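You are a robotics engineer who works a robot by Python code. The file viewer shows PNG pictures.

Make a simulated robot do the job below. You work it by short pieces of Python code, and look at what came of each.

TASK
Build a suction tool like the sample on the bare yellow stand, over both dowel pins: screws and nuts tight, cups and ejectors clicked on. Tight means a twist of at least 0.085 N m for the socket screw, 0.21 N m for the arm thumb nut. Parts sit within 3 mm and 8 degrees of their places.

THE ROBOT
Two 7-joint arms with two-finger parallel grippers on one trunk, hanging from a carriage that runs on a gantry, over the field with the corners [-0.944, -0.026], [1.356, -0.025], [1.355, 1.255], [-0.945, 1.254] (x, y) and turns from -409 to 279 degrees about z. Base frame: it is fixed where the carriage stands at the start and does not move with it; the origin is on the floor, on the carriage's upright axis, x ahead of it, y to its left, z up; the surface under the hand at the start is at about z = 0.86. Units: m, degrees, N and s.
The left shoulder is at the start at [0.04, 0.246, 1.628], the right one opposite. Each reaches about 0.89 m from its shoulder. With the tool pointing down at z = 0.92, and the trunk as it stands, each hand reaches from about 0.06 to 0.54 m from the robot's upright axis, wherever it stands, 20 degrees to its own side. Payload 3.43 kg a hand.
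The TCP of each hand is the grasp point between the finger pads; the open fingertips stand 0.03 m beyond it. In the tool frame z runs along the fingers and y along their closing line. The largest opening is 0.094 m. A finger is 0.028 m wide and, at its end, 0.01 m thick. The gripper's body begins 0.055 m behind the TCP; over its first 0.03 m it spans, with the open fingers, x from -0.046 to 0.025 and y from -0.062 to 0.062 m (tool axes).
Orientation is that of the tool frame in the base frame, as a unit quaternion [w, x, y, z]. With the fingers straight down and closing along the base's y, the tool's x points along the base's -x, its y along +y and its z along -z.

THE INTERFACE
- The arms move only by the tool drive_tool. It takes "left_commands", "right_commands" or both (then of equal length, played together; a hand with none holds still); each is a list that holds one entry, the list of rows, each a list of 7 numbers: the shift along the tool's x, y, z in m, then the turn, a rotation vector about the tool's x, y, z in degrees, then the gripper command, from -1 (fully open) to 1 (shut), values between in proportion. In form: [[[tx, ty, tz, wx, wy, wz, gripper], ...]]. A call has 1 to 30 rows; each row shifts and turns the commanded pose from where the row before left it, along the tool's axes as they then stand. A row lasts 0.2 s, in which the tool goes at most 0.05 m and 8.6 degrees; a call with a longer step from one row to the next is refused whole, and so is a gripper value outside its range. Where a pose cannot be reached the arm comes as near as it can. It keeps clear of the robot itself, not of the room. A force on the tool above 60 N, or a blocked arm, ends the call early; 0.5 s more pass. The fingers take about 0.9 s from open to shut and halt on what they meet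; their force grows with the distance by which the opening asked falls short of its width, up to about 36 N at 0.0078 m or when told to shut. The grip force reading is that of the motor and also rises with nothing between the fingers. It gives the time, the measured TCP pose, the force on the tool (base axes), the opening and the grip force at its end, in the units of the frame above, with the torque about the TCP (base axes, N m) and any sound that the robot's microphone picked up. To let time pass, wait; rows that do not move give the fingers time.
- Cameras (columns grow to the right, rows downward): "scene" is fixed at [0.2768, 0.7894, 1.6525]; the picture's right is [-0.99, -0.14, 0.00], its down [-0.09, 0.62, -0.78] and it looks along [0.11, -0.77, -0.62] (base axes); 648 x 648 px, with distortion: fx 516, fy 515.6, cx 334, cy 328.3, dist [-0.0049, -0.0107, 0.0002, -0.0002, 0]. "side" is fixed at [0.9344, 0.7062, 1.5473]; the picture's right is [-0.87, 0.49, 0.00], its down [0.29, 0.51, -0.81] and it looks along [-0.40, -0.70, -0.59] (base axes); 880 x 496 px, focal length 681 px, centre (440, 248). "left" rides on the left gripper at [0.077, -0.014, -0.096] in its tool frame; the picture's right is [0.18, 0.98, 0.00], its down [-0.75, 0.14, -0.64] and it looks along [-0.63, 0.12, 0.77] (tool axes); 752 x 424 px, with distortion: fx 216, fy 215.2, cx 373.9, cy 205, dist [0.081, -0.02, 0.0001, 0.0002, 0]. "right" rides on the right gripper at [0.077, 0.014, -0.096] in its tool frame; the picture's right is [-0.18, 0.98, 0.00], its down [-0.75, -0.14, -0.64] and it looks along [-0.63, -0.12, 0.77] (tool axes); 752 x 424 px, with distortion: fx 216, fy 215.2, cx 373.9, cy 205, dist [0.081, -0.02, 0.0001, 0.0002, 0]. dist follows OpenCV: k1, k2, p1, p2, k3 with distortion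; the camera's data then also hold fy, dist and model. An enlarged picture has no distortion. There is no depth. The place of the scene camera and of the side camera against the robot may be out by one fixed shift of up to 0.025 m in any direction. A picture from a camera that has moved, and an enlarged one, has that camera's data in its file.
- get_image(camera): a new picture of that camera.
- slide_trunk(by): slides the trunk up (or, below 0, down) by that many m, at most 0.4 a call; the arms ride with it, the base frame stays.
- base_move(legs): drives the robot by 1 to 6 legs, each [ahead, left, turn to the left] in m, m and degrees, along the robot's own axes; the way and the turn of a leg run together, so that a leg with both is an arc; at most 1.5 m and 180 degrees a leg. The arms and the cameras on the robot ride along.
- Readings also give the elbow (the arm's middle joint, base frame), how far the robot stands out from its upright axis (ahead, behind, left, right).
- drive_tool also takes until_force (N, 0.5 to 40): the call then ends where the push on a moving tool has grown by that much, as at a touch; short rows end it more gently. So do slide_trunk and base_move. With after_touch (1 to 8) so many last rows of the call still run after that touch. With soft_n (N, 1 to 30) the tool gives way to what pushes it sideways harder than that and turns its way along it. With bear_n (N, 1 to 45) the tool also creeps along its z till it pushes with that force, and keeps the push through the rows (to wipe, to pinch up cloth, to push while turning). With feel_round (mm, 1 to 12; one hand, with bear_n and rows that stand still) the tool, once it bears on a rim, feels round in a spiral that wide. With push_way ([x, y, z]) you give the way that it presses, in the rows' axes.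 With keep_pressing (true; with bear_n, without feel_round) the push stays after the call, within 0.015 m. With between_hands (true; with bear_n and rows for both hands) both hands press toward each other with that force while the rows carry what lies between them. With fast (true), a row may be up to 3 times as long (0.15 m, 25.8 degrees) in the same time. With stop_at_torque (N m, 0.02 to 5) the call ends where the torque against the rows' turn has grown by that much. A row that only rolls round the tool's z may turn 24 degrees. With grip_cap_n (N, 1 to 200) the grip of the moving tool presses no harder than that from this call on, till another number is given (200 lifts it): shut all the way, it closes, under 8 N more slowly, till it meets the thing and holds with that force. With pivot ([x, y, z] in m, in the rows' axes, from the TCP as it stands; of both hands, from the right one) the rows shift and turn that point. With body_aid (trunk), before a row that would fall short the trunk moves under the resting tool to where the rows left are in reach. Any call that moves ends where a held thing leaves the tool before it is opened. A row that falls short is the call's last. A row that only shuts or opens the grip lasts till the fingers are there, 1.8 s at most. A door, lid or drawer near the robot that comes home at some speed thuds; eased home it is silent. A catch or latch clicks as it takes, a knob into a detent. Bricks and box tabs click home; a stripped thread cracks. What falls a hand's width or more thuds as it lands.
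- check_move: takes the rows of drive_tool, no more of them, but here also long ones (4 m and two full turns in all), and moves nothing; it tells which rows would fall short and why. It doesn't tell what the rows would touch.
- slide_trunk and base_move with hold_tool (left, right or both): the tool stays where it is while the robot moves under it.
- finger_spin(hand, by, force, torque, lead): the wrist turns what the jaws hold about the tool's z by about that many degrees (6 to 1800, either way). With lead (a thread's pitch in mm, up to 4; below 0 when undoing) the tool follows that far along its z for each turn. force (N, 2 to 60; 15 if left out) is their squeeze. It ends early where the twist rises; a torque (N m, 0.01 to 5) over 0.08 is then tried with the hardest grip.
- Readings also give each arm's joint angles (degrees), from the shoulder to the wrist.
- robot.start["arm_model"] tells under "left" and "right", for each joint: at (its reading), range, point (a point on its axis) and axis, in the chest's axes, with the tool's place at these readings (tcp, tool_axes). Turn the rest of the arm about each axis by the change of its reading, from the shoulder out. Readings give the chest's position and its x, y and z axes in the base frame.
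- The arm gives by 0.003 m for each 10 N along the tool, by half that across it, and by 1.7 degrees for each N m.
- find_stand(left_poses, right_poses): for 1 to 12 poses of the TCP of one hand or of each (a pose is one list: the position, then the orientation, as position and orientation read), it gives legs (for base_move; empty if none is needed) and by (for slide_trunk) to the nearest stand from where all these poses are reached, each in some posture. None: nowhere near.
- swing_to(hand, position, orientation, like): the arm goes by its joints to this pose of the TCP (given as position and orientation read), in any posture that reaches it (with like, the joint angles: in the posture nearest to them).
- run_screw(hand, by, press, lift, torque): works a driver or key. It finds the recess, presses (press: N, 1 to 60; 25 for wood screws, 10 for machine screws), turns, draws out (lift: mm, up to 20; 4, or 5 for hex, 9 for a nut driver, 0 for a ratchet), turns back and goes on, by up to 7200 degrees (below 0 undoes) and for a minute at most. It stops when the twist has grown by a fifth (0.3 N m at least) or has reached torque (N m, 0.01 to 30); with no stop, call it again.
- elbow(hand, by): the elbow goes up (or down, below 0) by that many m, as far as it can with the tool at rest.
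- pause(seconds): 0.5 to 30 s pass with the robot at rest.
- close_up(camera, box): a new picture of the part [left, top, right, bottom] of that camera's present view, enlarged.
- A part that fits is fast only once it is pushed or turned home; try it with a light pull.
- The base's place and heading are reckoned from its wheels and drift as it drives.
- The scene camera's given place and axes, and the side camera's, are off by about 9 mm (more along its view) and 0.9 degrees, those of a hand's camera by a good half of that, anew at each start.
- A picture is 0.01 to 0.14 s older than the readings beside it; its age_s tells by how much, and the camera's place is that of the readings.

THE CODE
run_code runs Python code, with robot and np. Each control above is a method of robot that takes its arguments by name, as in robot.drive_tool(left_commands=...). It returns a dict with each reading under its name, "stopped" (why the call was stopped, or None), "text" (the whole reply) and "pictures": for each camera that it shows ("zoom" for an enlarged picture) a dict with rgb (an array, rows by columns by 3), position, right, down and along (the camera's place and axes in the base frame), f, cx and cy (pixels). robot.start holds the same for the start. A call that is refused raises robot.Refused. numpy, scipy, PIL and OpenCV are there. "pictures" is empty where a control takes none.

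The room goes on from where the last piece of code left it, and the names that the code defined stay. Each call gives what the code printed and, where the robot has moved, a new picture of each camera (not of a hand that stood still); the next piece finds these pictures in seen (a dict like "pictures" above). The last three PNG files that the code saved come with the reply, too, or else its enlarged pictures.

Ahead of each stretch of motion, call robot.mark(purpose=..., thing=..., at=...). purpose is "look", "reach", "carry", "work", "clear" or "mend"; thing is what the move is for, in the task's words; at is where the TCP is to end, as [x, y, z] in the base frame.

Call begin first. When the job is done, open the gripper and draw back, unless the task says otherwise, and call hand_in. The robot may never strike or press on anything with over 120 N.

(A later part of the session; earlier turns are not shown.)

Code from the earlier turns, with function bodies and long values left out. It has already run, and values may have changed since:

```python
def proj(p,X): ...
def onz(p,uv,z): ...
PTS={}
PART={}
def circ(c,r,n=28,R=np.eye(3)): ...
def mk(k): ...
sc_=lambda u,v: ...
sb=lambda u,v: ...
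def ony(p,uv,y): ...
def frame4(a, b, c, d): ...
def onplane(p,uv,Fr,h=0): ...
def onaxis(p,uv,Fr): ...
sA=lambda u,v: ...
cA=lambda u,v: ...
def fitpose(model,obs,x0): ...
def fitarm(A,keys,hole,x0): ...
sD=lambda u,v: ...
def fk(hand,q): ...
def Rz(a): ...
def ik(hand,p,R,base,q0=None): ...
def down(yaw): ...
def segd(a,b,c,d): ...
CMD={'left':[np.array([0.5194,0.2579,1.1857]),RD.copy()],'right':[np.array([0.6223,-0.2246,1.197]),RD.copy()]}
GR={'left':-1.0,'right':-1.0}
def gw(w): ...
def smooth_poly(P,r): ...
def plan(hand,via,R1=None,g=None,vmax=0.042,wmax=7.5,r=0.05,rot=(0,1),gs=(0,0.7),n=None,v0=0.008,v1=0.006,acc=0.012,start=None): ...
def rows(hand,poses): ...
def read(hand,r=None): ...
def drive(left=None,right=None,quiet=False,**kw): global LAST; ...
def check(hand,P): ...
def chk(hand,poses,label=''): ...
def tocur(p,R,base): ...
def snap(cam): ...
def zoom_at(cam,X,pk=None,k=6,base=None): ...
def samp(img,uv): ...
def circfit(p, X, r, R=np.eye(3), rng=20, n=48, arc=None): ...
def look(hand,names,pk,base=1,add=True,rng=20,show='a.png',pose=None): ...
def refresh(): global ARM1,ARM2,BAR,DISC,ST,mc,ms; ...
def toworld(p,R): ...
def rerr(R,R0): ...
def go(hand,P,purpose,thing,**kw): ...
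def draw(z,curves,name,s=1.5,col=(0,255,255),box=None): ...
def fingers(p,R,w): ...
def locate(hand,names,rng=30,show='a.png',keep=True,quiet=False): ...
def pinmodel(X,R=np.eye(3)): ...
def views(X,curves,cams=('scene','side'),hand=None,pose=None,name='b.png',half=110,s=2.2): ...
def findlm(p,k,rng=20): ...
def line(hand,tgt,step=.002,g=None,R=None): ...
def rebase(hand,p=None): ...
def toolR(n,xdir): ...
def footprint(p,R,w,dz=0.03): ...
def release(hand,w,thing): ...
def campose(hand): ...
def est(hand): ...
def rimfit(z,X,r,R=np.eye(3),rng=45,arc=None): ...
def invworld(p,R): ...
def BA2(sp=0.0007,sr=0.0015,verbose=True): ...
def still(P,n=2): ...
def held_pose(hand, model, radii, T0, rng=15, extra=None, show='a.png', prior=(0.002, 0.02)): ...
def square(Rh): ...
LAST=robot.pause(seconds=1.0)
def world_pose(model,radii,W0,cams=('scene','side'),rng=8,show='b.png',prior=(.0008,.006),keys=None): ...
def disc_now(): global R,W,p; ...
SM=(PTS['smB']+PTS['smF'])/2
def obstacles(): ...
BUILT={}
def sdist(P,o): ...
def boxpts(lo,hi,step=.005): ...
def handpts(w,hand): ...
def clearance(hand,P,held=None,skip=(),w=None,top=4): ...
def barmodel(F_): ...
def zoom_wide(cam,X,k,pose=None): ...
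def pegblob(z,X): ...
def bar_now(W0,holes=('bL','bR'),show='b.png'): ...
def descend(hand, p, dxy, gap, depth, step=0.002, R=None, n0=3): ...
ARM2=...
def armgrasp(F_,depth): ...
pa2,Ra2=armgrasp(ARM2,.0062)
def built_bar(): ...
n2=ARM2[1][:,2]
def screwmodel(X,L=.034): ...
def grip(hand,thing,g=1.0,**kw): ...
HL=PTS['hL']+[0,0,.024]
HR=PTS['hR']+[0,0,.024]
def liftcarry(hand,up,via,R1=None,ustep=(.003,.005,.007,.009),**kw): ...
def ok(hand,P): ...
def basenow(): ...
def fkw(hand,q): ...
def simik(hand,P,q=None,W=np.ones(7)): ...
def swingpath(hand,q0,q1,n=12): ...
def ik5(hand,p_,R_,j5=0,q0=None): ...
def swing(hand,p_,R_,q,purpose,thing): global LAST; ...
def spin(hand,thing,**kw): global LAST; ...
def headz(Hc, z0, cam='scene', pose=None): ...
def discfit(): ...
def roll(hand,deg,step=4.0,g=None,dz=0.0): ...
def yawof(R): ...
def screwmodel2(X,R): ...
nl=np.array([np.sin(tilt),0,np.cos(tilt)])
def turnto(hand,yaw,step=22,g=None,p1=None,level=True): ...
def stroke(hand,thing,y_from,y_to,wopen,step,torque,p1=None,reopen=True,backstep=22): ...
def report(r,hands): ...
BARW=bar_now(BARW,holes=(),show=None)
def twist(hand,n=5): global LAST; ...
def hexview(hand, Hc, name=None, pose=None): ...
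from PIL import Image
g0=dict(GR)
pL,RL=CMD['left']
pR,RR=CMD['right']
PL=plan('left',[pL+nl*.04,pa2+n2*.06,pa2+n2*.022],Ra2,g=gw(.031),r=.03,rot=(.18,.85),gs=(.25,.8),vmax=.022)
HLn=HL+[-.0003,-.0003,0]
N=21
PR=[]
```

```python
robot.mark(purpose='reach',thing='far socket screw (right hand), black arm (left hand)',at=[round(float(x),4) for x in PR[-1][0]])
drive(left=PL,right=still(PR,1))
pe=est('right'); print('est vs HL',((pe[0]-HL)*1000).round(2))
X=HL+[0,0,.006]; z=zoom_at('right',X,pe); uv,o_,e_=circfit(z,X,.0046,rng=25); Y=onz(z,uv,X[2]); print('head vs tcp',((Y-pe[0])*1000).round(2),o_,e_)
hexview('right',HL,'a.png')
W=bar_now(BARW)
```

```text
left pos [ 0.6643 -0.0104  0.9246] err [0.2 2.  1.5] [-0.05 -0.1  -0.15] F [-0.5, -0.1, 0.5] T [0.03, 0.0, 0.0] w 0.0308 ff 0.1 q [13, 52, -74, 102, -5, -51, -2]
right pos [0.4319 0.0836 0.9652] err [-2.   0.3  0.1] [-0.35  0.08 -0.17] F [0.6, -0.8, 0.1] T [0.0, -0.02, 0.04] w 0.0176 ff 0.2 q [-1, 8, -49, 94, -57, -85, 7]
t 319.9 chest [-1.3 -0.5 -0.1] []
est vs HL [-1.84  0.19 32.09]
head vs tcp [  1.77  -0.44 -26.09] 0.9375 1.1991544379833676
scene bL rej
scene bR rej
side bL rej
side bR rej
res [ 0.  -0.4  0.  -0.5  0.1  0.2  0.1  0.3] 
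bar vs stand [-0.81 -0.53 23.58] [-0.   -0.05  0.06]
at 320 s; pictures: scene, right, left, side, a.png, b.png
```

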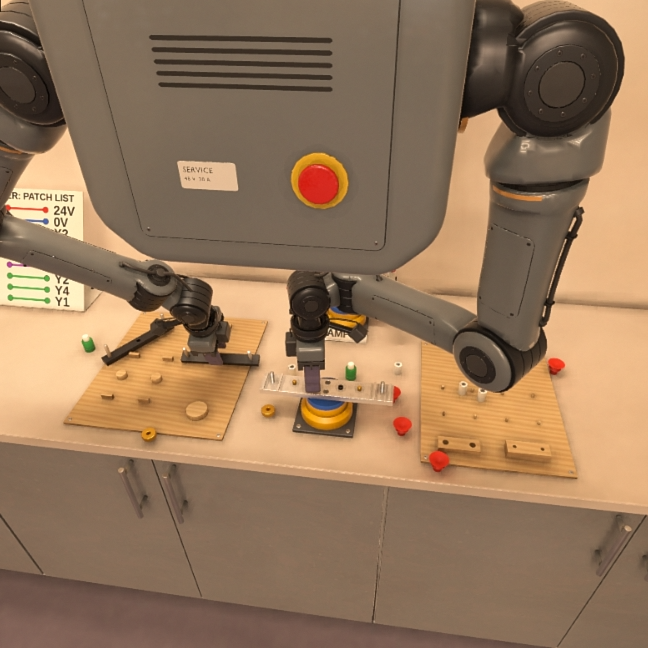

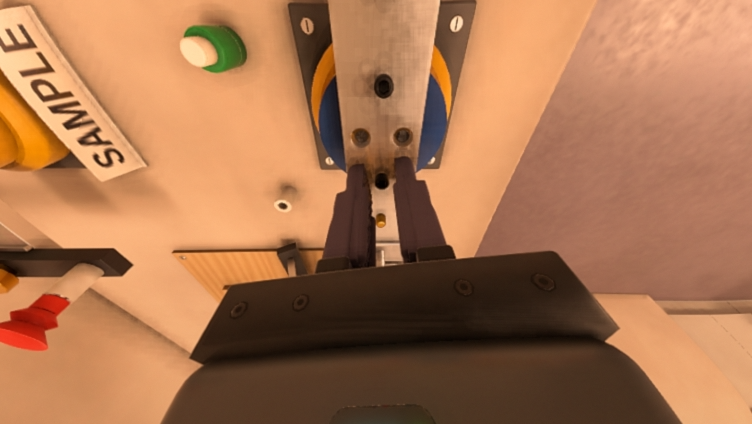

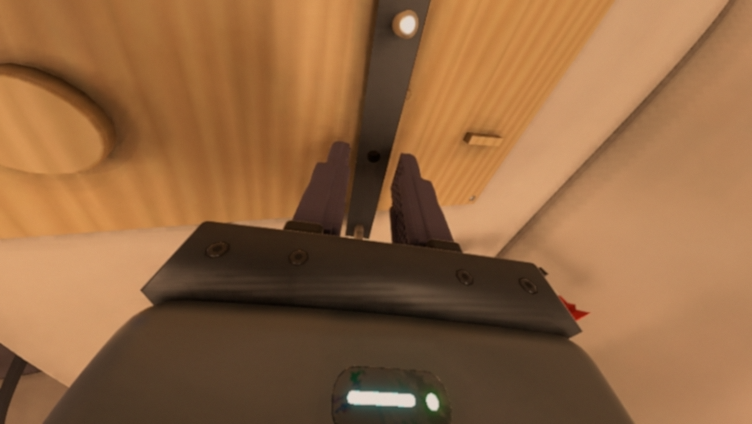

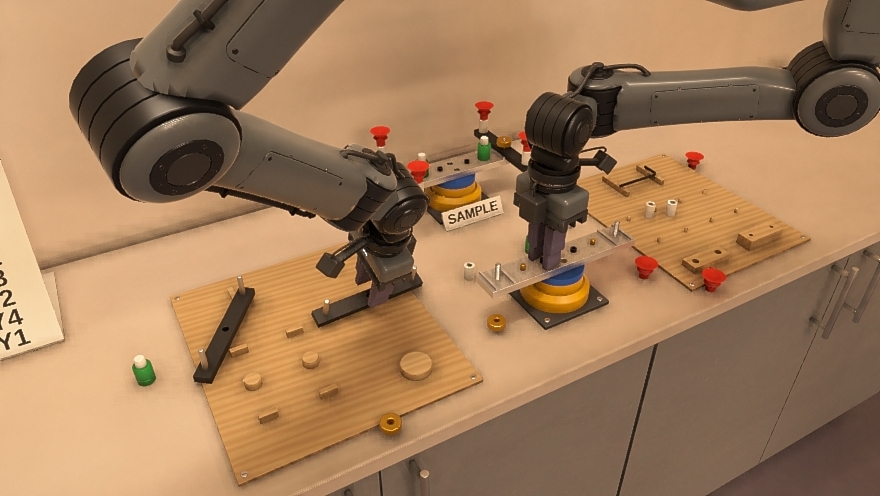

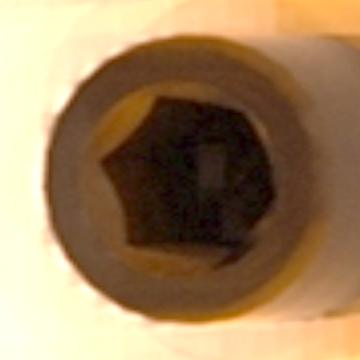

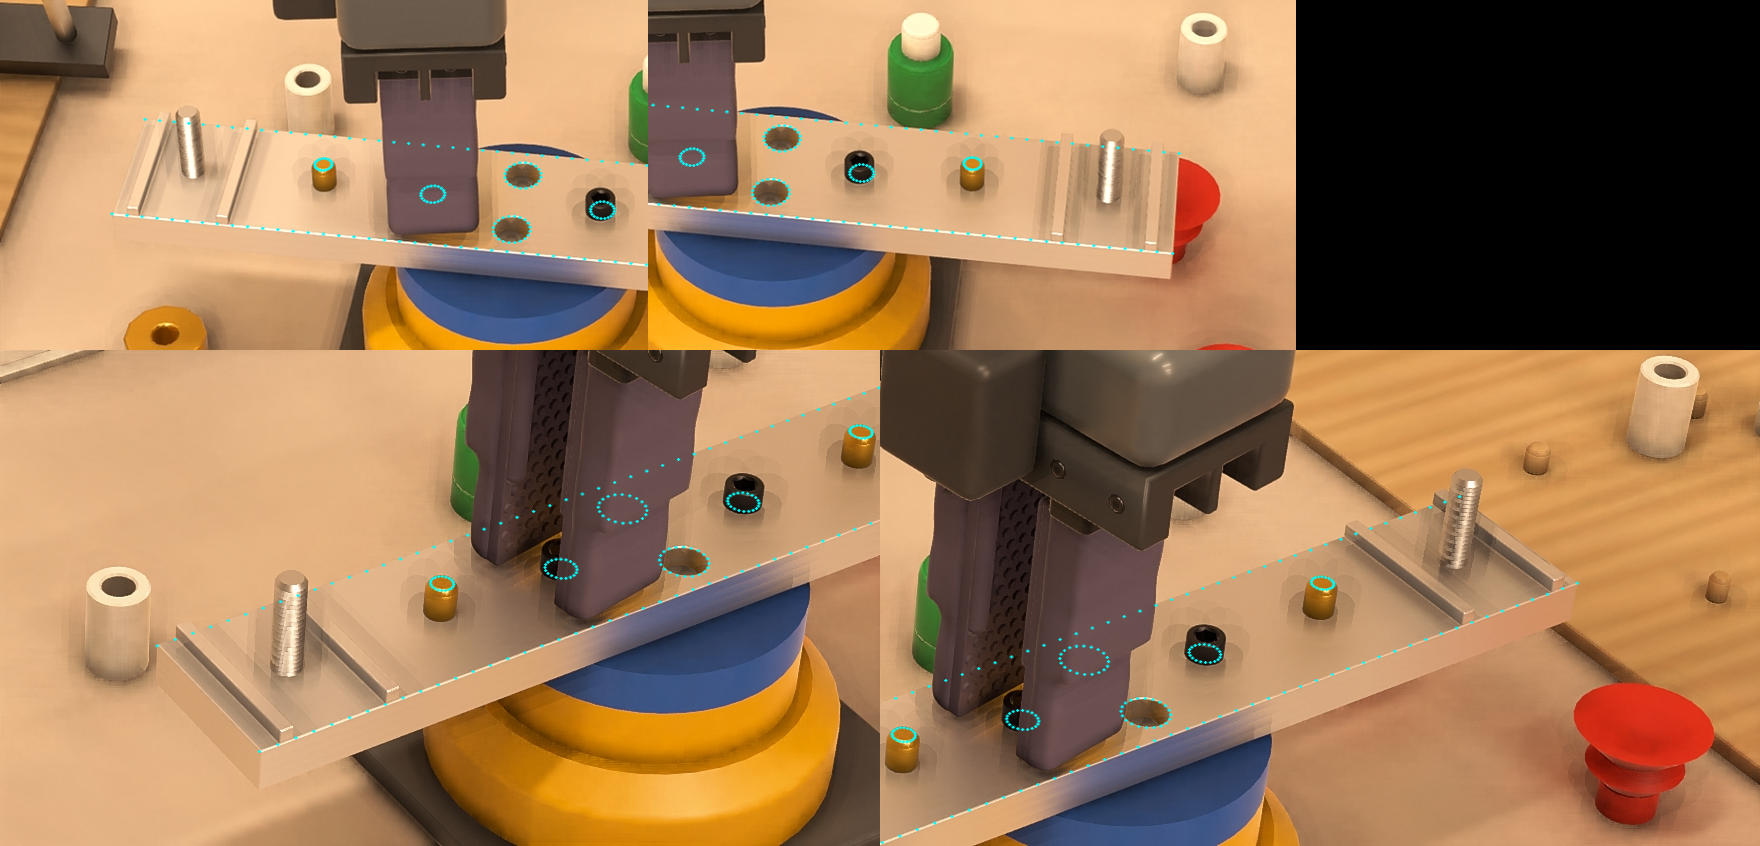

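```python
p,R=CMD['right']; p=p+[.0012,-.0002,-.0007]
robot.mark(purpose='work',thing='far socket screw',at=[round(float(x),4) for x in HL+[0,0,.0313]])
drive(right=[(p,R,gw(.018)),(p,R,gw(.018)),(p,R,1.0)])
h0=hexview('right',HL)
P=[(p+np.array([-.0012,0,0])*i/30,down(190-5.8*i),1.0) for i in range(1,31)]
r=drive(right=P,stop_at_torque=.12)
y=yawof(toworld(*read('right'))[1]); print('yaw',y)
if r['stopped']: CMD['right'][1]=down(y)
h1=hexview('right',HL); Image.fromarray(np.hstack([h0,h1])).save('a.png')
```

```text
right pos [0.4329 0.083  0.9643] err [-2.2 -0.1 -0.1] [-0.23 -0.02 -0.28] F [-0.16, 0.39, 0.73] T [-0.02, -0.01, -0.02] w 0.0085 ff 36.0 q [-1, 8, -50, 94, -57, -85, 7]
t 321.2 chest [-1.3 -0.4 -0.1] []
STOPPED: stopped in row 21 (right hand): the torque grew by the amount asked; the commanded pose is now the measured one
right pos [0.4343 0.0825 0.9644] err [ 0.4 -0.6 -0. ] [ 0.2   0.27 54.86] F [-2.2, 0.3, 0.2] T [-0.02, 0.05, -0.06] w 0.0081 ff 35.8 q [-6, 9, -56, 98, 3, -87, 73]
t 327.9 chest [-1.5 -0.4 -0.1] []
yaw 70.86099006226826
at 328 s; pictures: scene, right, side, a.png
```

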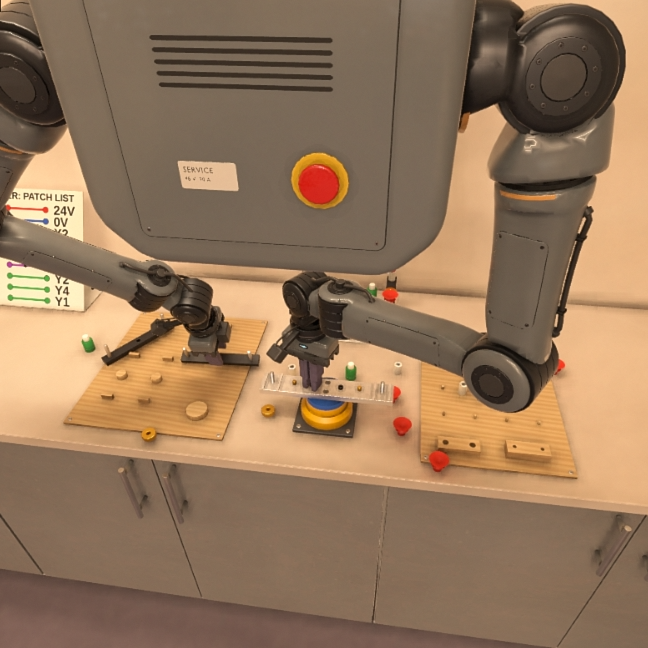

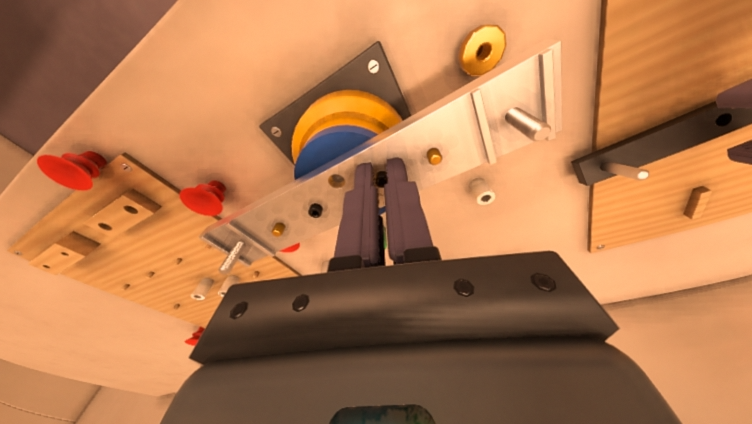

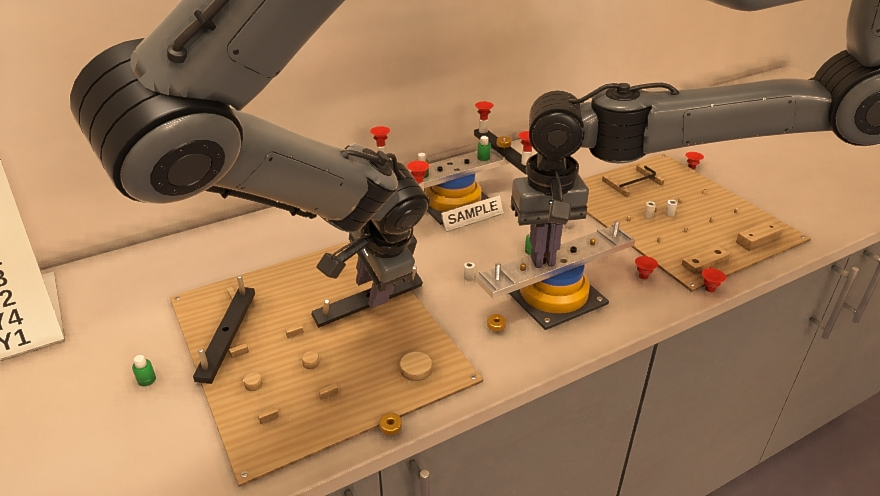

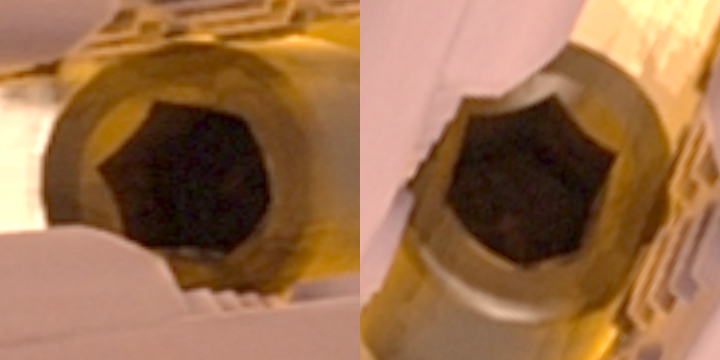

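```python
rebase('right')
r=drive(right=turnto('right',44,5.4,level=False),stop_at_torque=.15)
y=yawof(toworld(*read('right'))[1]); print('yaw',y)
if r['stopped']: CMD['right'][1]=down(y)
h2=hexview('right',HL); Image.fromarray(np.hstack([h0,h1,h2])).save('a.png')
print(r['text'])
```

```text
STOPPED: stopped in row 5 (right hand): the torque grew by the amount asked; the commanded pose is now the measured one
right pos [0.4343 0.0828 0.9643] err [-0.   0.3 -0.1] [0.23 0.34 7.41] F [-1.5, -0.5, 0.2] T [0.0, -0.06, -0.01] w 0.0085 ff 36.1 q [-6, 9, -58, 98, 12, -87, 84]
t 330.0 chest [-0.8  0.   0.7] []
yaw 51.41458042279097
time_s: 330.0
left_position: [0.6629, -0.01, 0.9236]
left_orientation: [0.189, 0.982, 0.029, 0.008]
left_wrist_force: [-1.3, 0.1, -0.5]
left_torque: [0.0, -0.01, 0.03]
left_grip_width: 0.0308
left_finger_force: 0.0
left_joint angles: [12.8, 52.2, -74.3, 102.4, -5.1, -51.2, -2.6]
left_elbow: [0.9092, 0.2005, 1.319]
right_position: [0.4337, 0.0835, 0.9643]
right_orientation: [-0.003, 0.901, 0.433, -0.002]
right_wrist_force: [-1.5, -0.5, 0.2]
right_torque: [0.0, -0.06, -0.01]
right_grip_width: 0.0085
right_finger_force: 36.1
right_joint angles: [-6.5, 9.1, -57.9, 98.0, 12.4, -87.2, 84.5]
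right_elbow: [0.1386, 0.2849, 1.2052]
right joints allow a turn about the tool's z of: [160.0, -360.0]
trunk travel left (down, up): [-0.697, 0.084]
robot x, y, heading: [0.4128, 0.3014, -89.8]
stands out: [0.348, 0.094, 0.573, 0.343]
chest position: [0.4126, 0.3024, 1.5439]
chest axes: [[-0.001, -1.0, 0.0], [1.0, -0.001, -0.0001], [0.0001, 0.0, 1.0]]
stopped in row 5 (right hand): the torque grew by the amount asked; the commanded pose is now the measured one
at 330 s; pictures: scene, right, side, a.png
```

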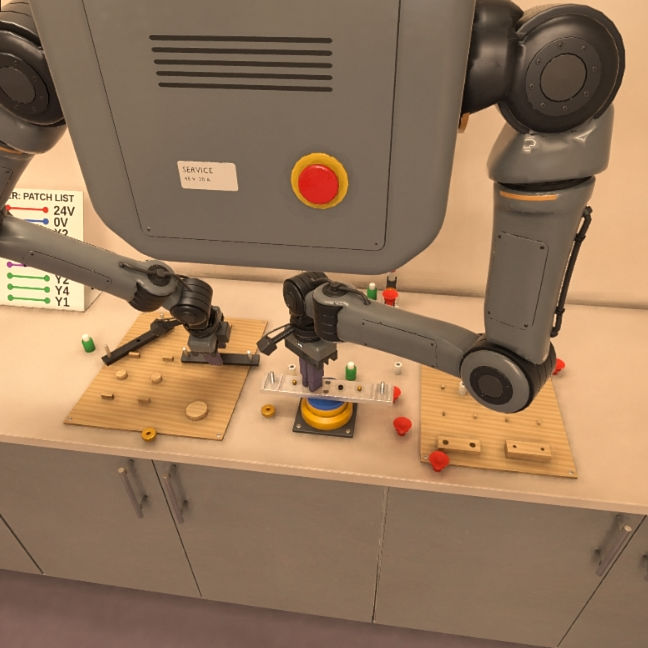

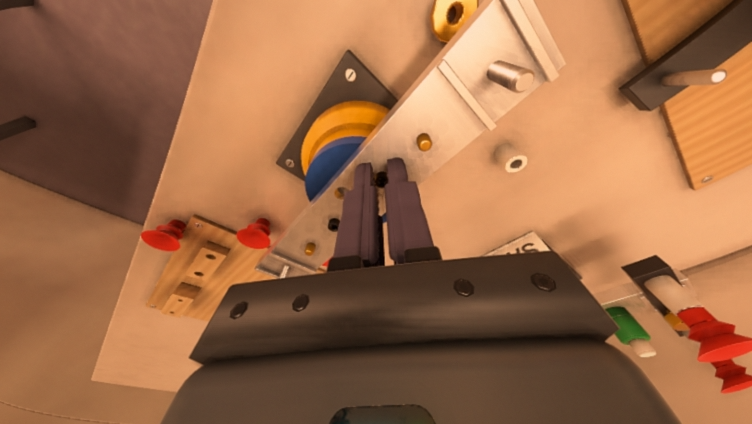

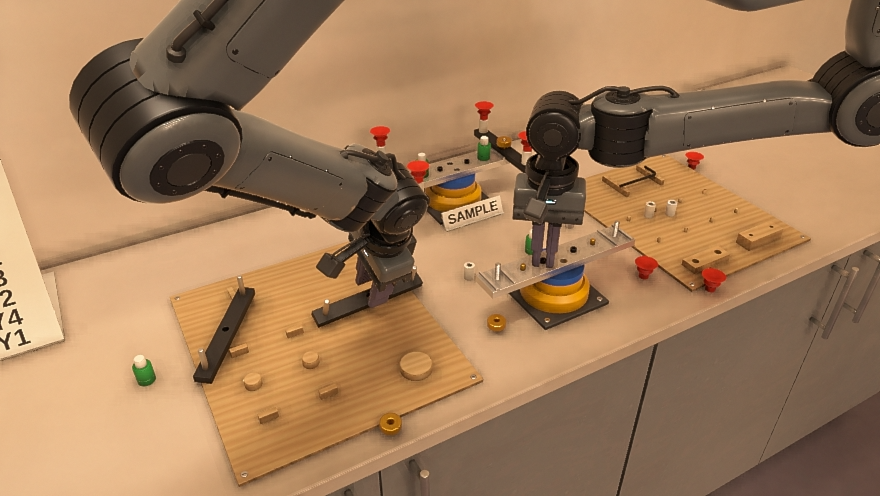

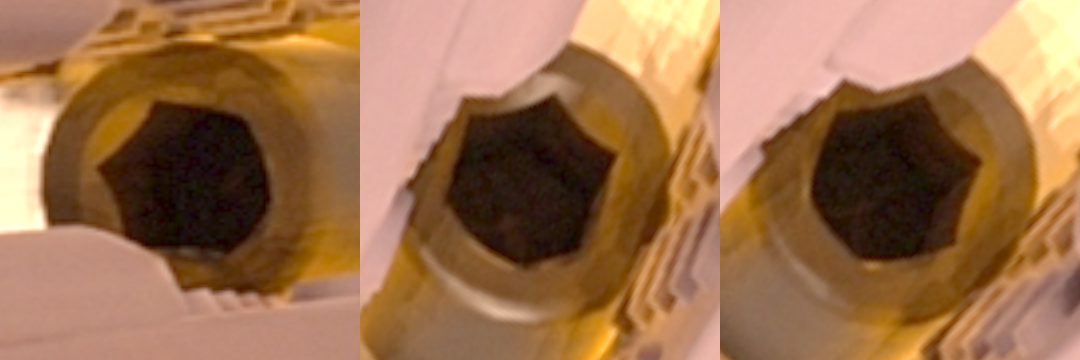

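```python
SP_={s:BARW[0]+BARW[1]@[s*.108,0,0] for s in(1,-1)}; print(SP_)
for s in(1,-1):
  for dz in(.035,.07):
    for j5 in(-40,0,40):
        q,e=ik5('left',SP_[s]+[0,0,dz],down(90),j5,q0=[10,30,-30,100,j5,-80,0]); print(s,dz,q.round().astype(int),round(e,1))
sv=(CMD['left'],GR['left'])
CMD['left']=[pa2.copy(),Ra2.copy()]; GR['left']=1
for s in(1,-1):
    P=liftcarry('left',.02,[pa2+[0,0,.09],np.r_[SP_[s][:2]+[0,-.03],1.012],SP_[s]+[0,0,.066]],down(90),rot=(.1,.85))
    Q=simik('left',P); print(s,len(P)); print(Q[::3].round().astype(int),Q[-1].round())
CMD['left'],GR['left']=sv
for sy in(1,-1):
  for j5 in(-40,0,40):
    q,e=ik5('right',SP_[1]+[0,sy*.072,.09],down(90),j5); print('right at +x pin',sy,q.round().astype(int),round(e,1))
```

```text
{1: array([0.5133779 , 0.08301347, 0.93310343]), -1: array([0.2973781 , 0.08317641, 0.93285881])}
1 0.035 [-18  16 -30 109 -40 -83  73] 0.0
1 0.035 [-21  17 -36 111   0 -84  39] 0.0
1 0.035 [-20  14 -43 109  40 -84   5] 0.0
1 0.07 [-23  11 -24 115 -40 -90  67] 0.0
1 0.07 [-22  17 -36 117   0 -89  39] 0.0
1 0.07 [-16  20 -49 115  40 -90  12] 0.0
-1 0.035 [  5  -3 -59  82 -40 -86  99] 0.0
-1 0.035 [  1  -2 -64  85   0 -87  64] 0.0
-1 0.035 [ -1  -6 -68  82  40 -86  29] 0.0
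-1 0.07 [  1  -4 -55  88 -40 -93  95] 0.0
-1 0.07 [  1  -1 -64  91   0 -93  64] 0.0
-1 0.07 [  3  -3 -73  88  40 -93  33] 0.0
1 20
[[ 13  50 -74  98  -5 -49  -3]
 [ 13  52 -73 101  -7 -51  -2]
 [ 10  54 -62 110 -24 -58  17]
 [  1  43 -43 113 -53 -69  49]
 [-10  20 -21 110 -75 -83  67]
 [-17   3 -10 111 -72 -93  71]
 [-21   4 -16 112 -67 -92  83]] [-21.   7. -19. 112. -66. -91.  86.]
-1 21
[[ 13  50 -74  98  -5 -49  -3]
 [ 13  52 -73 101  -7 -51  -2]
 [ 11  54 -63 113 -24 -60  15]
 [  0  33 -45 112 -44 -78  37]
 [ -4  17 -42 107 -37 -90  46]
 [ -3   6 -47 101 -27 -94  59]
 [  1  -3 -55  91 -18 -94  73]] [  0.  -2. -60.  90. -16. -92.  76.]
right at +x pin 1 [ -6   1 -60  99 -40 -98 100] 0.0
right at +x pin 1 [ -2   5 -73 102   0 -96  73] 0.0
right at +x pin 1 [  5   4 -85  99  40 -98  46] 0.0
right at +x pin -1 [  3  -8 -44  87 -40 -96  84] 0.0
right at +x pin -1 [  3  -5 -54  90   0 -95  54] 0.0
right at +x pin -1 [  7  -5 -64  87  40 -96  24] 0.0
at 330 s; pictures: none, as the robot has not moved
```

```python
print(list(PTS.keys()))
pe=est('left'); print('est-cmd',((pe[0]-CMD['left'][0])*1000).round(2),rerr(pe[1],CMD['left'][1]))
z=zoom_at('left',ARM2[0],pe); Y,o_,e_=rimfit(z,ARM2[0],.0052,ARM2[1],rng=25); print('hole',((Y-ARM2[0])*1000).round(2),o_,e_)
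Xp=ARM2[0]+ARM2[1]@[.072,0,.0353]; z2=zoom_at('left',Xp,pe); Y2,o_,e_=rimfit(z2,Xp,.003,ARM2[1],rng=30); print('pin',((Y2-Xp)*1000).round(2),o_,e_)
def armmodel(F_):
    a=np.linspace(-.0875,.0875,50); b=np.linspace(-.012,.012,8)
    C=[F_[0]+np.stack([a,0*a+s*.012,0*a],1)@F_[1].T for s in(1,-1)]+[F_[0]+np.stack([0*b+s*.0875,b,0*b],1)@F_[1].T for s in(1,-1)]
    return C+[circ(F_[0],.0052,20,F_[1])]+[circ(F_[0]+F_[1]@[s*.072,0,h],r,16,F_[1]) for s in(1,-1) for h,r in((0,.004),(.0353,.003))]
Image.fromarray(np.hstack([draw(z,armmodel(ARM2),None,s=1),draw(z2,armmodel(ARM2),None,s=1)])).save('a.png')
views(PART['cup1']-[0,0,.012],mk('cup1'),half=70,s=4)
```

```text
['LB_br', 'a1h', 'RB_bl', 'hB', 'dB', 'w1', 'bL', 'w2', 'dL', 'smB', 'LB_fr', 'bR', 'RB_fl', 'dF', 'bF', 'hF', 'dR', 'st_bl', 'hL', 'st_fr', 'bB', 'RB_fr', 'st_br', 'LB_fl', 'smF', 'RB_br', 'hR', 'a2h', 'LB_bl', 'st_fl', 'pin2']
est-cmd [-0.7   2.07  0.72] [-0.04 -0.19 -0.14]
hole [-0.92 -0.11  0.02] 0.6666666666666666 0.4851947653637446
pin [-1.07 -0.6   0.21] 0.9791666666666666 1.68886712442196
at 330 s; pictures: a.png, b.png
```

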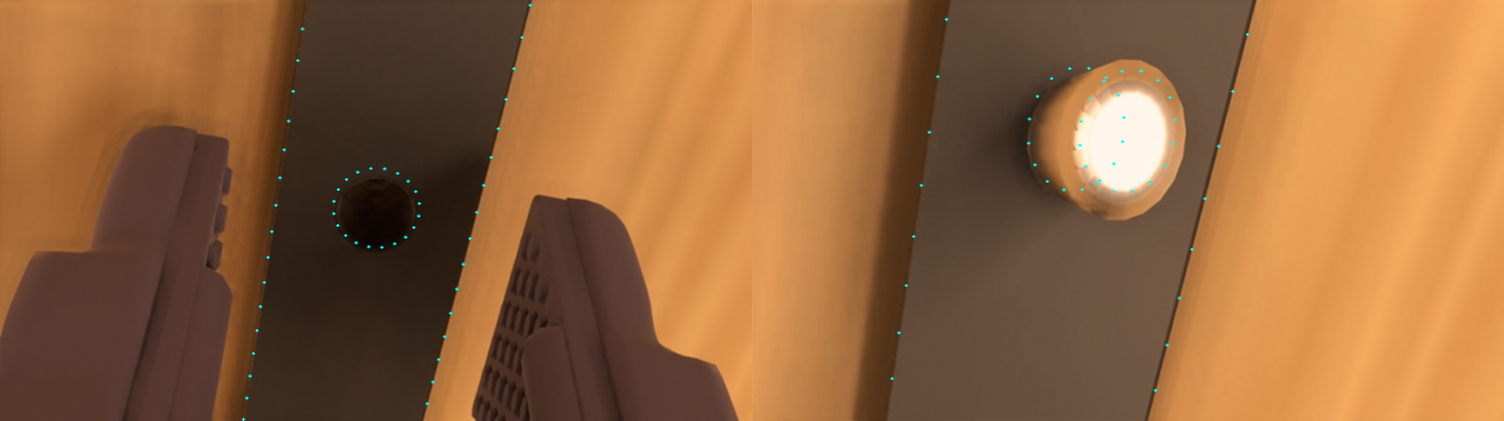

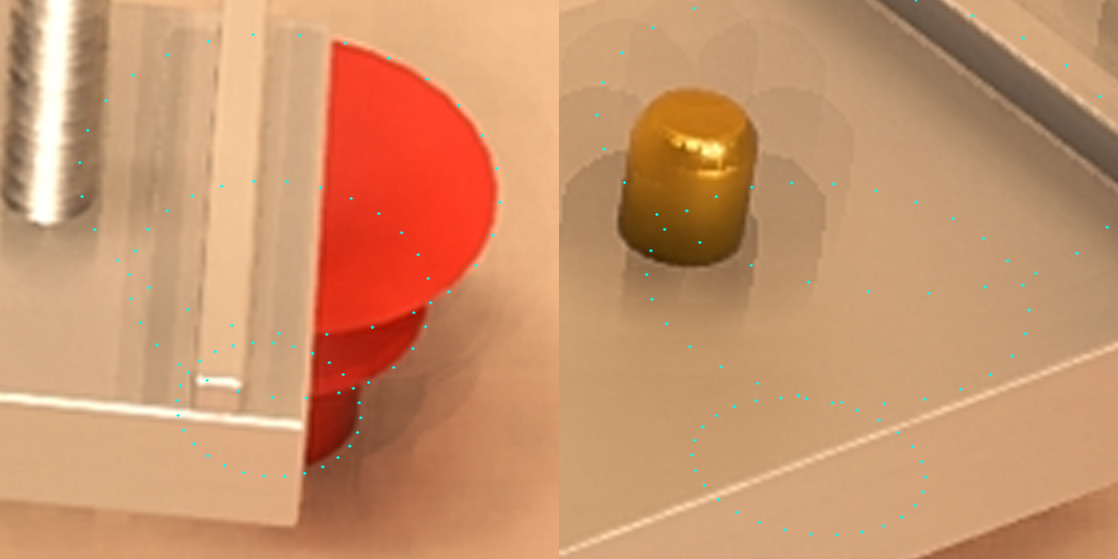

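```python
def crop_at(cam,X,half,s,curves=(),pose=None):
    z=zoom_at(cam,X,pose); uv=proj(z,X); t=draw(z,list(curves),None,s=s,box=(uv[0]-half,uv[1]-half,uv[0]+half,uv[1]+half)); n=int(2*half*s)-2; return t[:n,:n]
ims=[crop_at('side',PART['cup2']-[0,0,.012],100,2.5),crop_at('side',PART['nut1']-[0,0,.007],100,2.5),crop_at('side',SM+[.108,.072,.035],125,2),]
ims2=[crop_at('scene',PART['cup2']-[0,0,.012],80,3.125),crop_at('scene',PART['nut2']-[0,0,.007],80,3.125),crop_at('side',SM+[-.08,-.02,.035],166.7,1.5)]
Image.fromarray(np.vstack([np.hstack([i[:496,:496] for i in ims]),np.hstack([i[:496,:496] for i in ims2])])).save('a.png')
```

```text
at 330 s; pictures: a.png
```

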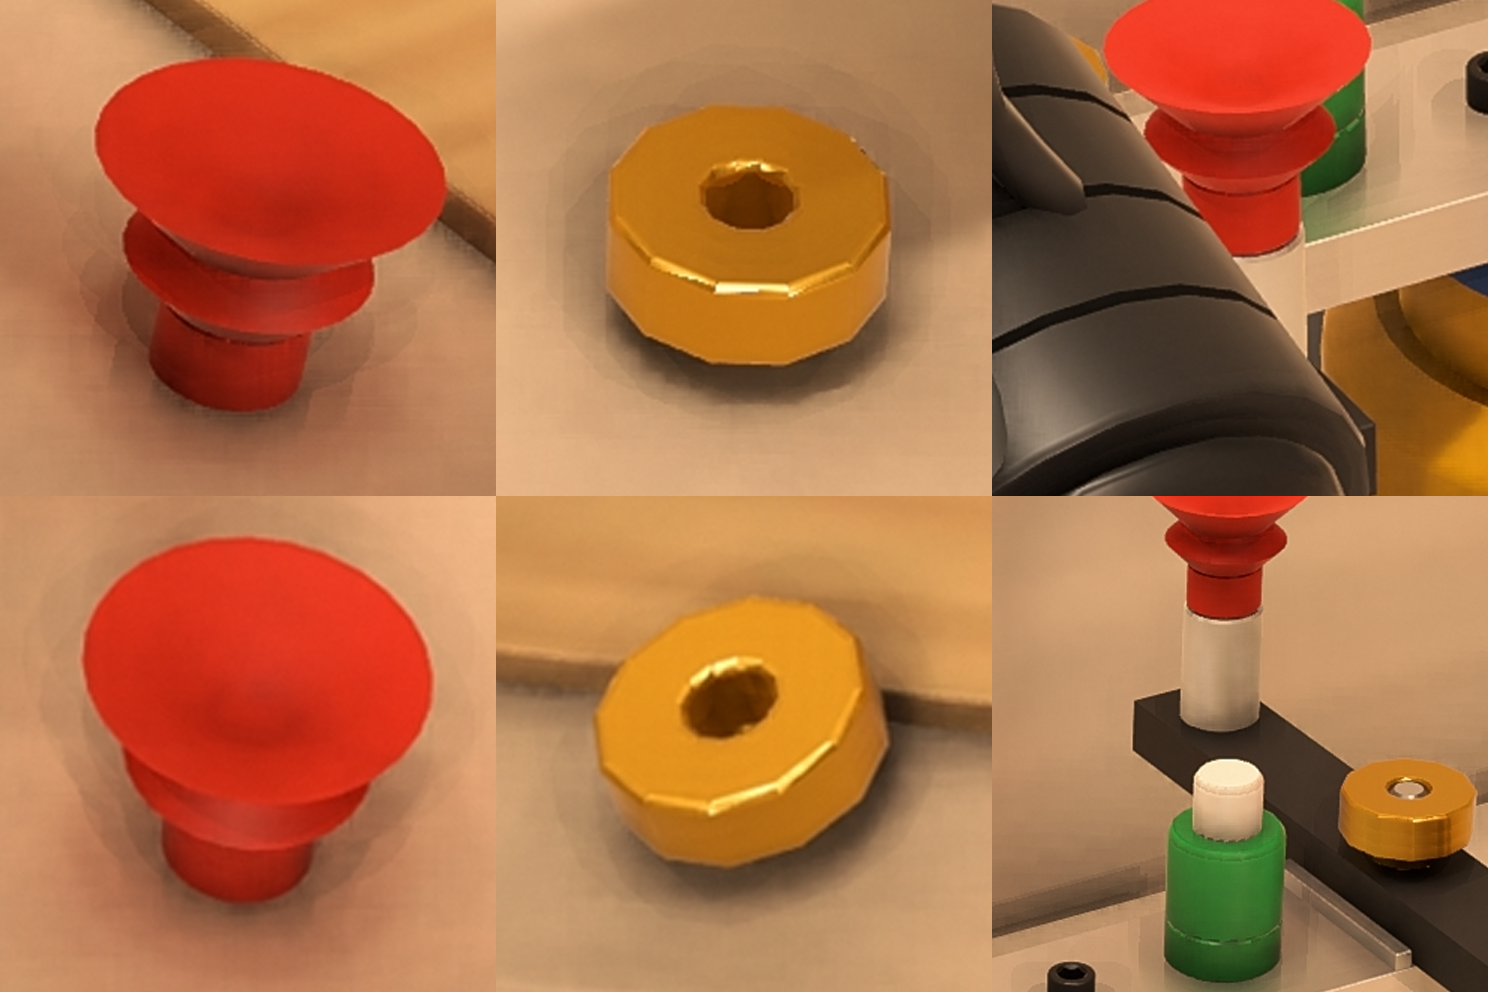

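```python
rebase('right')
release('right',.018,'far socket screw')
p,R=CMD['right']; C=PART['cup1']
P=liftcarry('right',.012,[p+[-.01,-.012,.026],np.array([.35,.028,.99]),C+[0,-.001,.075],C+[0,0,.034]],down(90),g=gw(.048),r=.03,rot=(.05,.7),gs=(.2,.75),ustep=(.005,.007))
clearance('right',P,top=6); print(simik('right',P)[::3].round().astype(int)); ok('right',P)
```

```text
right pos [0.4343 0.0828 0.9643] err [0. 0. 0.] [ 0.21  0.36 -0.  ] F [0.01, 0.31, 0.06] T [-0.05, -0.02, -0.01] w 0.018 ff 0.0 q [-6, 9, -58, 98, 12, -87, 84]
t 330.7 chest [-0.7  0.   0.8] []
11 rows; clearance mm: [('screw1', np.float64(3.4), 0), ('mybar', np.float64(3.8), 0), ('cup1', np.float64(7.2), 10), ('peg1', np.float64(7.6), 0), ('stand', np.float64(15.4), 0), ('screw2', np.float64(20.1), 4)]
[[ -6   9 -58  99  13 -88  85]
 [ -8  11 -51 104   7 -91  75]
 [-15  10 -33 107  -7 -89  49]
 [-19  11 -23 101 -13 -80  38]]
11 every row is in reach
at 331 s; pictures: scene, right, side
```

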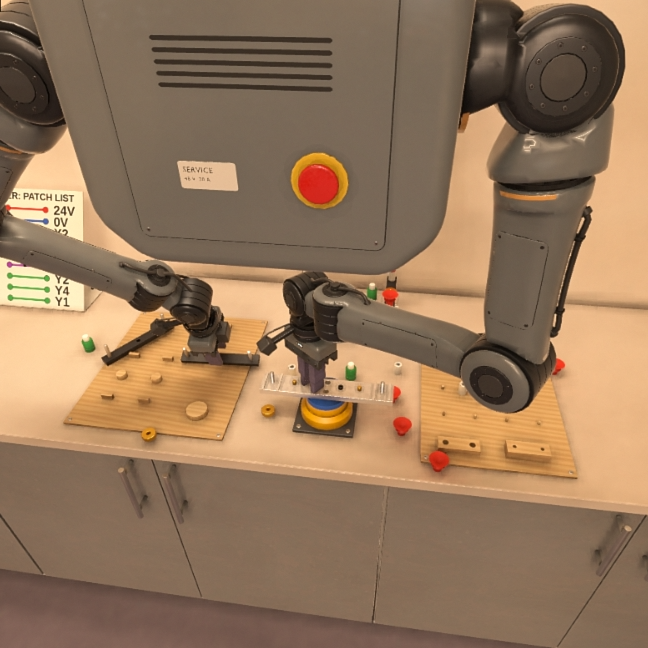

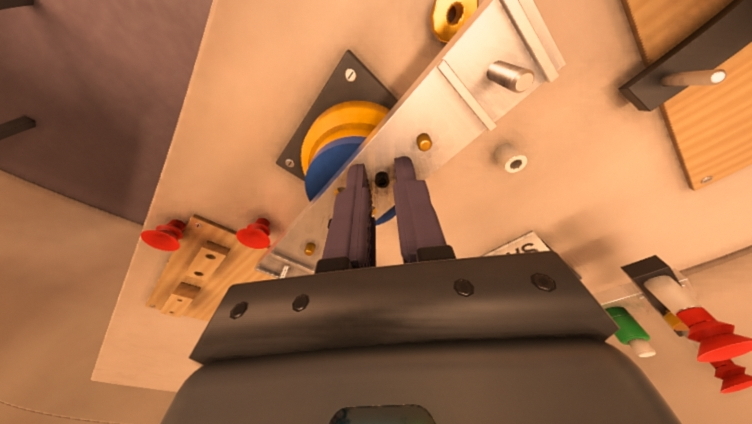

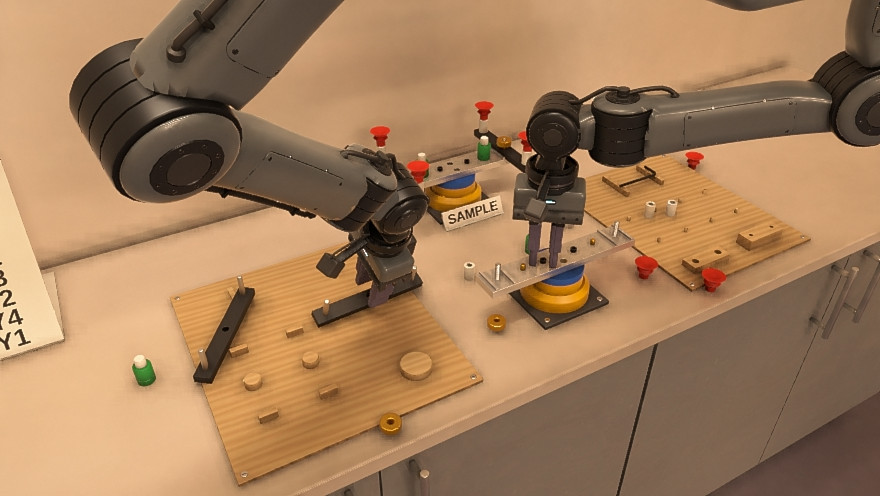

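```python
P=liftcarry('right',.012,[p+[-.01,-.012,.026],np.array([.35,.028,.99]),C+[0,-.001,.075],C+[0,0,.034]],down(90),g=gw(.048),r=.03,rot=(.05,.7),gs=(.2,.75),ustep=(.005,.007),vmax=.03)
go('right',still(P,1),'reach','suction cup 1')
def seetop(hand,X,r,rng=45,arc=None,name='a.png',curves=None):
    pe=est(hand); z=zoom_at(hand,X,pe); Y,o_,e_=rimfit(z,X,r,rng=rng,arc=arc)
    print('top vs model',((Y-X)*1000).round(2),'vs tcp',((Y-pe[0])*1000).round(2),round(o_,2),round(e_,2),'| est-cmd',((pe[0]-CMD[hand][0])*1000).round(2),rerr(pe[1],CMD[hand][1]))
    if name: draw(z,[circ(Y,r,40)]+(curves(Y) if curves else [])+fingers(*pe,LAST[hand+'_grip_width']),name,s=1.3)
    return Y,pe
Y,pe=seetop('right',C,.018,curves=lambda Y:[circ(Y-[0,0,.013],.013),circ(Y-[0,0,.028],.0075)])
```

```text
right pos [0.2773 0.0349 0.9214] err [-0.   1.4  0.4] [ 0.08  0.41 -0.25] F [0.1, 0.0, 1.4] T [0.02, -0.01, -0.02] w 0.0478 ff 0.0 q [-18, 11, -25, 99, -11, -78, 38]
t 333.3 chest [-0.8  0.   0.8] []
top vs model [ 0.07 -0.4   0.  ] vs tcp [ -0.17  -1.3  -34.45] 0.67 0.27 | est-cmd [0.24 0.9  0.45] [ 0.18  0.47 -0.12]
at 333 s; pictures: scene, right, side, a.png
```

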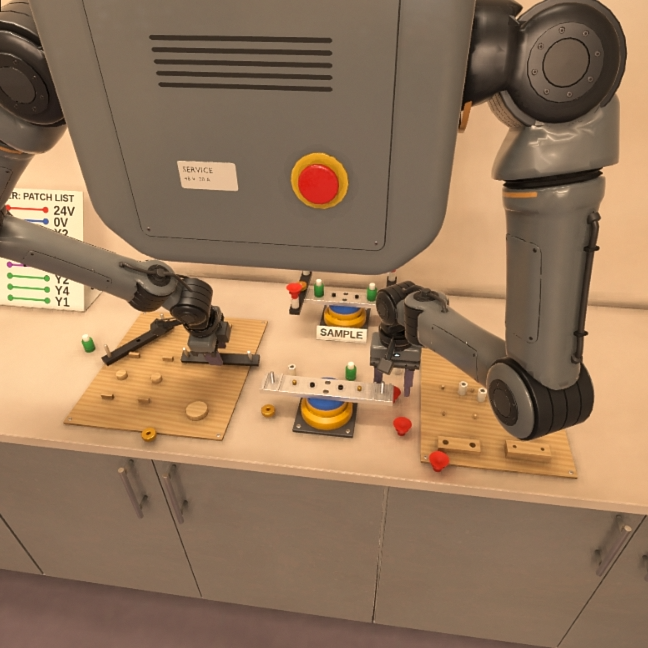

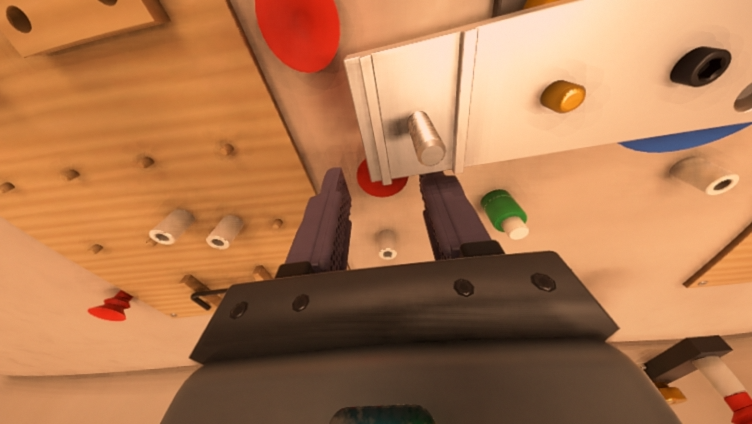

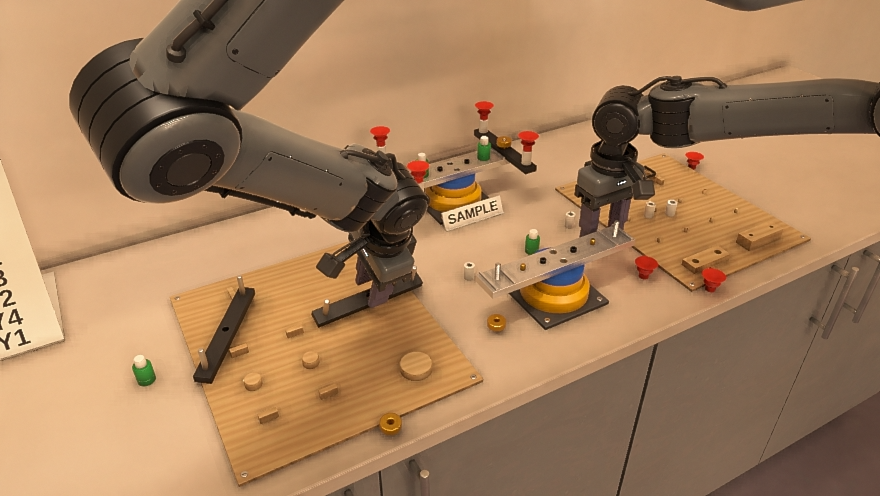

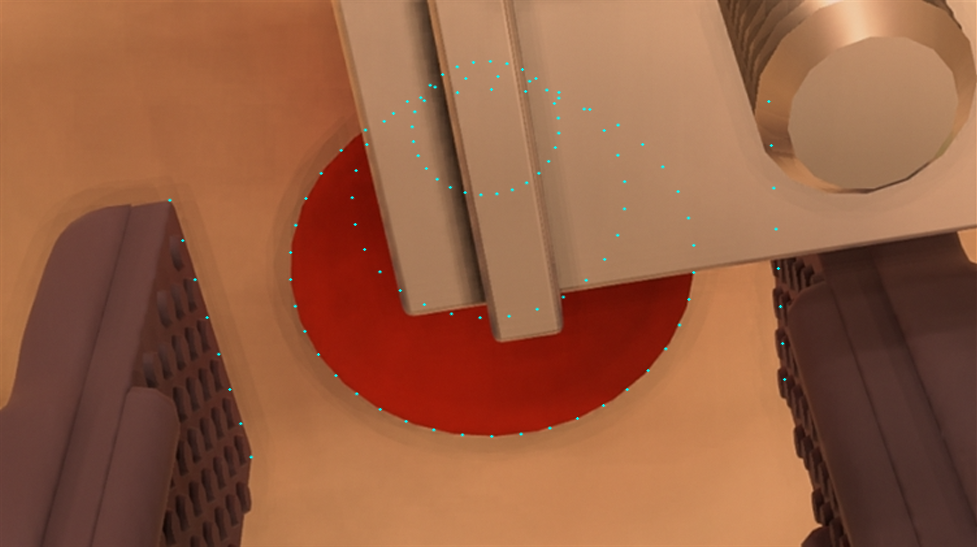

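```python
pl=est('left'); rebase('left',pl[0])
tL=pa2+np.array([-.0009,-.0002,0])
PL=line('left',tL+n2*.012,step=.0045)
sv=CMD['left']; CMD['left']=[PL[-1][0],PL[-1][1]]; PL+=line('left',tL,step=.003); CMD['left']=sv
rebase('right',pe[0]); PR=line('right',np.array([Y[0]-.0000,Y[1]+.0003,Y[2]+.0195]),step=.003)
robot.mark(purpose='reach',thing='black arm (left hand), suction cup 1 (right hand)',at=[round(float(x),4) for x in tL])
r=drive(left=still(PL,1),right=PR,until_force=4)
Y,pe=seetop('right',Y,.018)
pl=est('left'); z=zoom_at('left',ARM2[0],pl); Yh,o_,e_=rimfit(z,ARM2[0],.0049,ARM2[1],rng=25); print('hole in tool frame',(pl[1].T@(Yh-pl[0])*1000).round(2),o_,e_)
draw(z,armmodel((Yh,ARM2[1]))+fingers(*pl,.031),'b.png',s=1.3);
```

```text
STOPPED: stopped in row 8 (left hand): the force on the tool changed by as much as was asked; the commanded pose now lies on the row's line, as far along as th
left pos [ 0.6636 -0.0206  0.9028] err [-0.2  0.1  0.2] [ 0.06 -0.07 -0.04] F [-0.5, 0.5, 0.1] T [-0.04, 0.0, -0.02] w 0.0308 ff 0.0 q [13, 49, -74, 97, -5, -49, -3]
right pos [0.2751 0.0333 0.9063] err [-2.3 -0.1 -0.2] [ 0.08  0.41 -0.25] F [0.3, 0.1, 0.0] T [-0.01, 0.0, -0.02] w 0.0478 ff 0.0 q [-17, 11, -25, 96, -10, -76, 38]
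t 335.4 chest [-0.8 -0.1  0.7] []
top vs model [-0.67 -0.49  0.  ] vs tcp [  1.78  -0.15 -20.08] 0.6 0.29 | est-cmd [-2.44 -0.64  0.58] [ 0.05  0.42 -0.28]
hole in tool frame [ 1.08 -0.19 24.67] 0.8333333333333334 0.5335379509384299
at 335 s; pictures: scene, right, left, side, a.png, b.png
```

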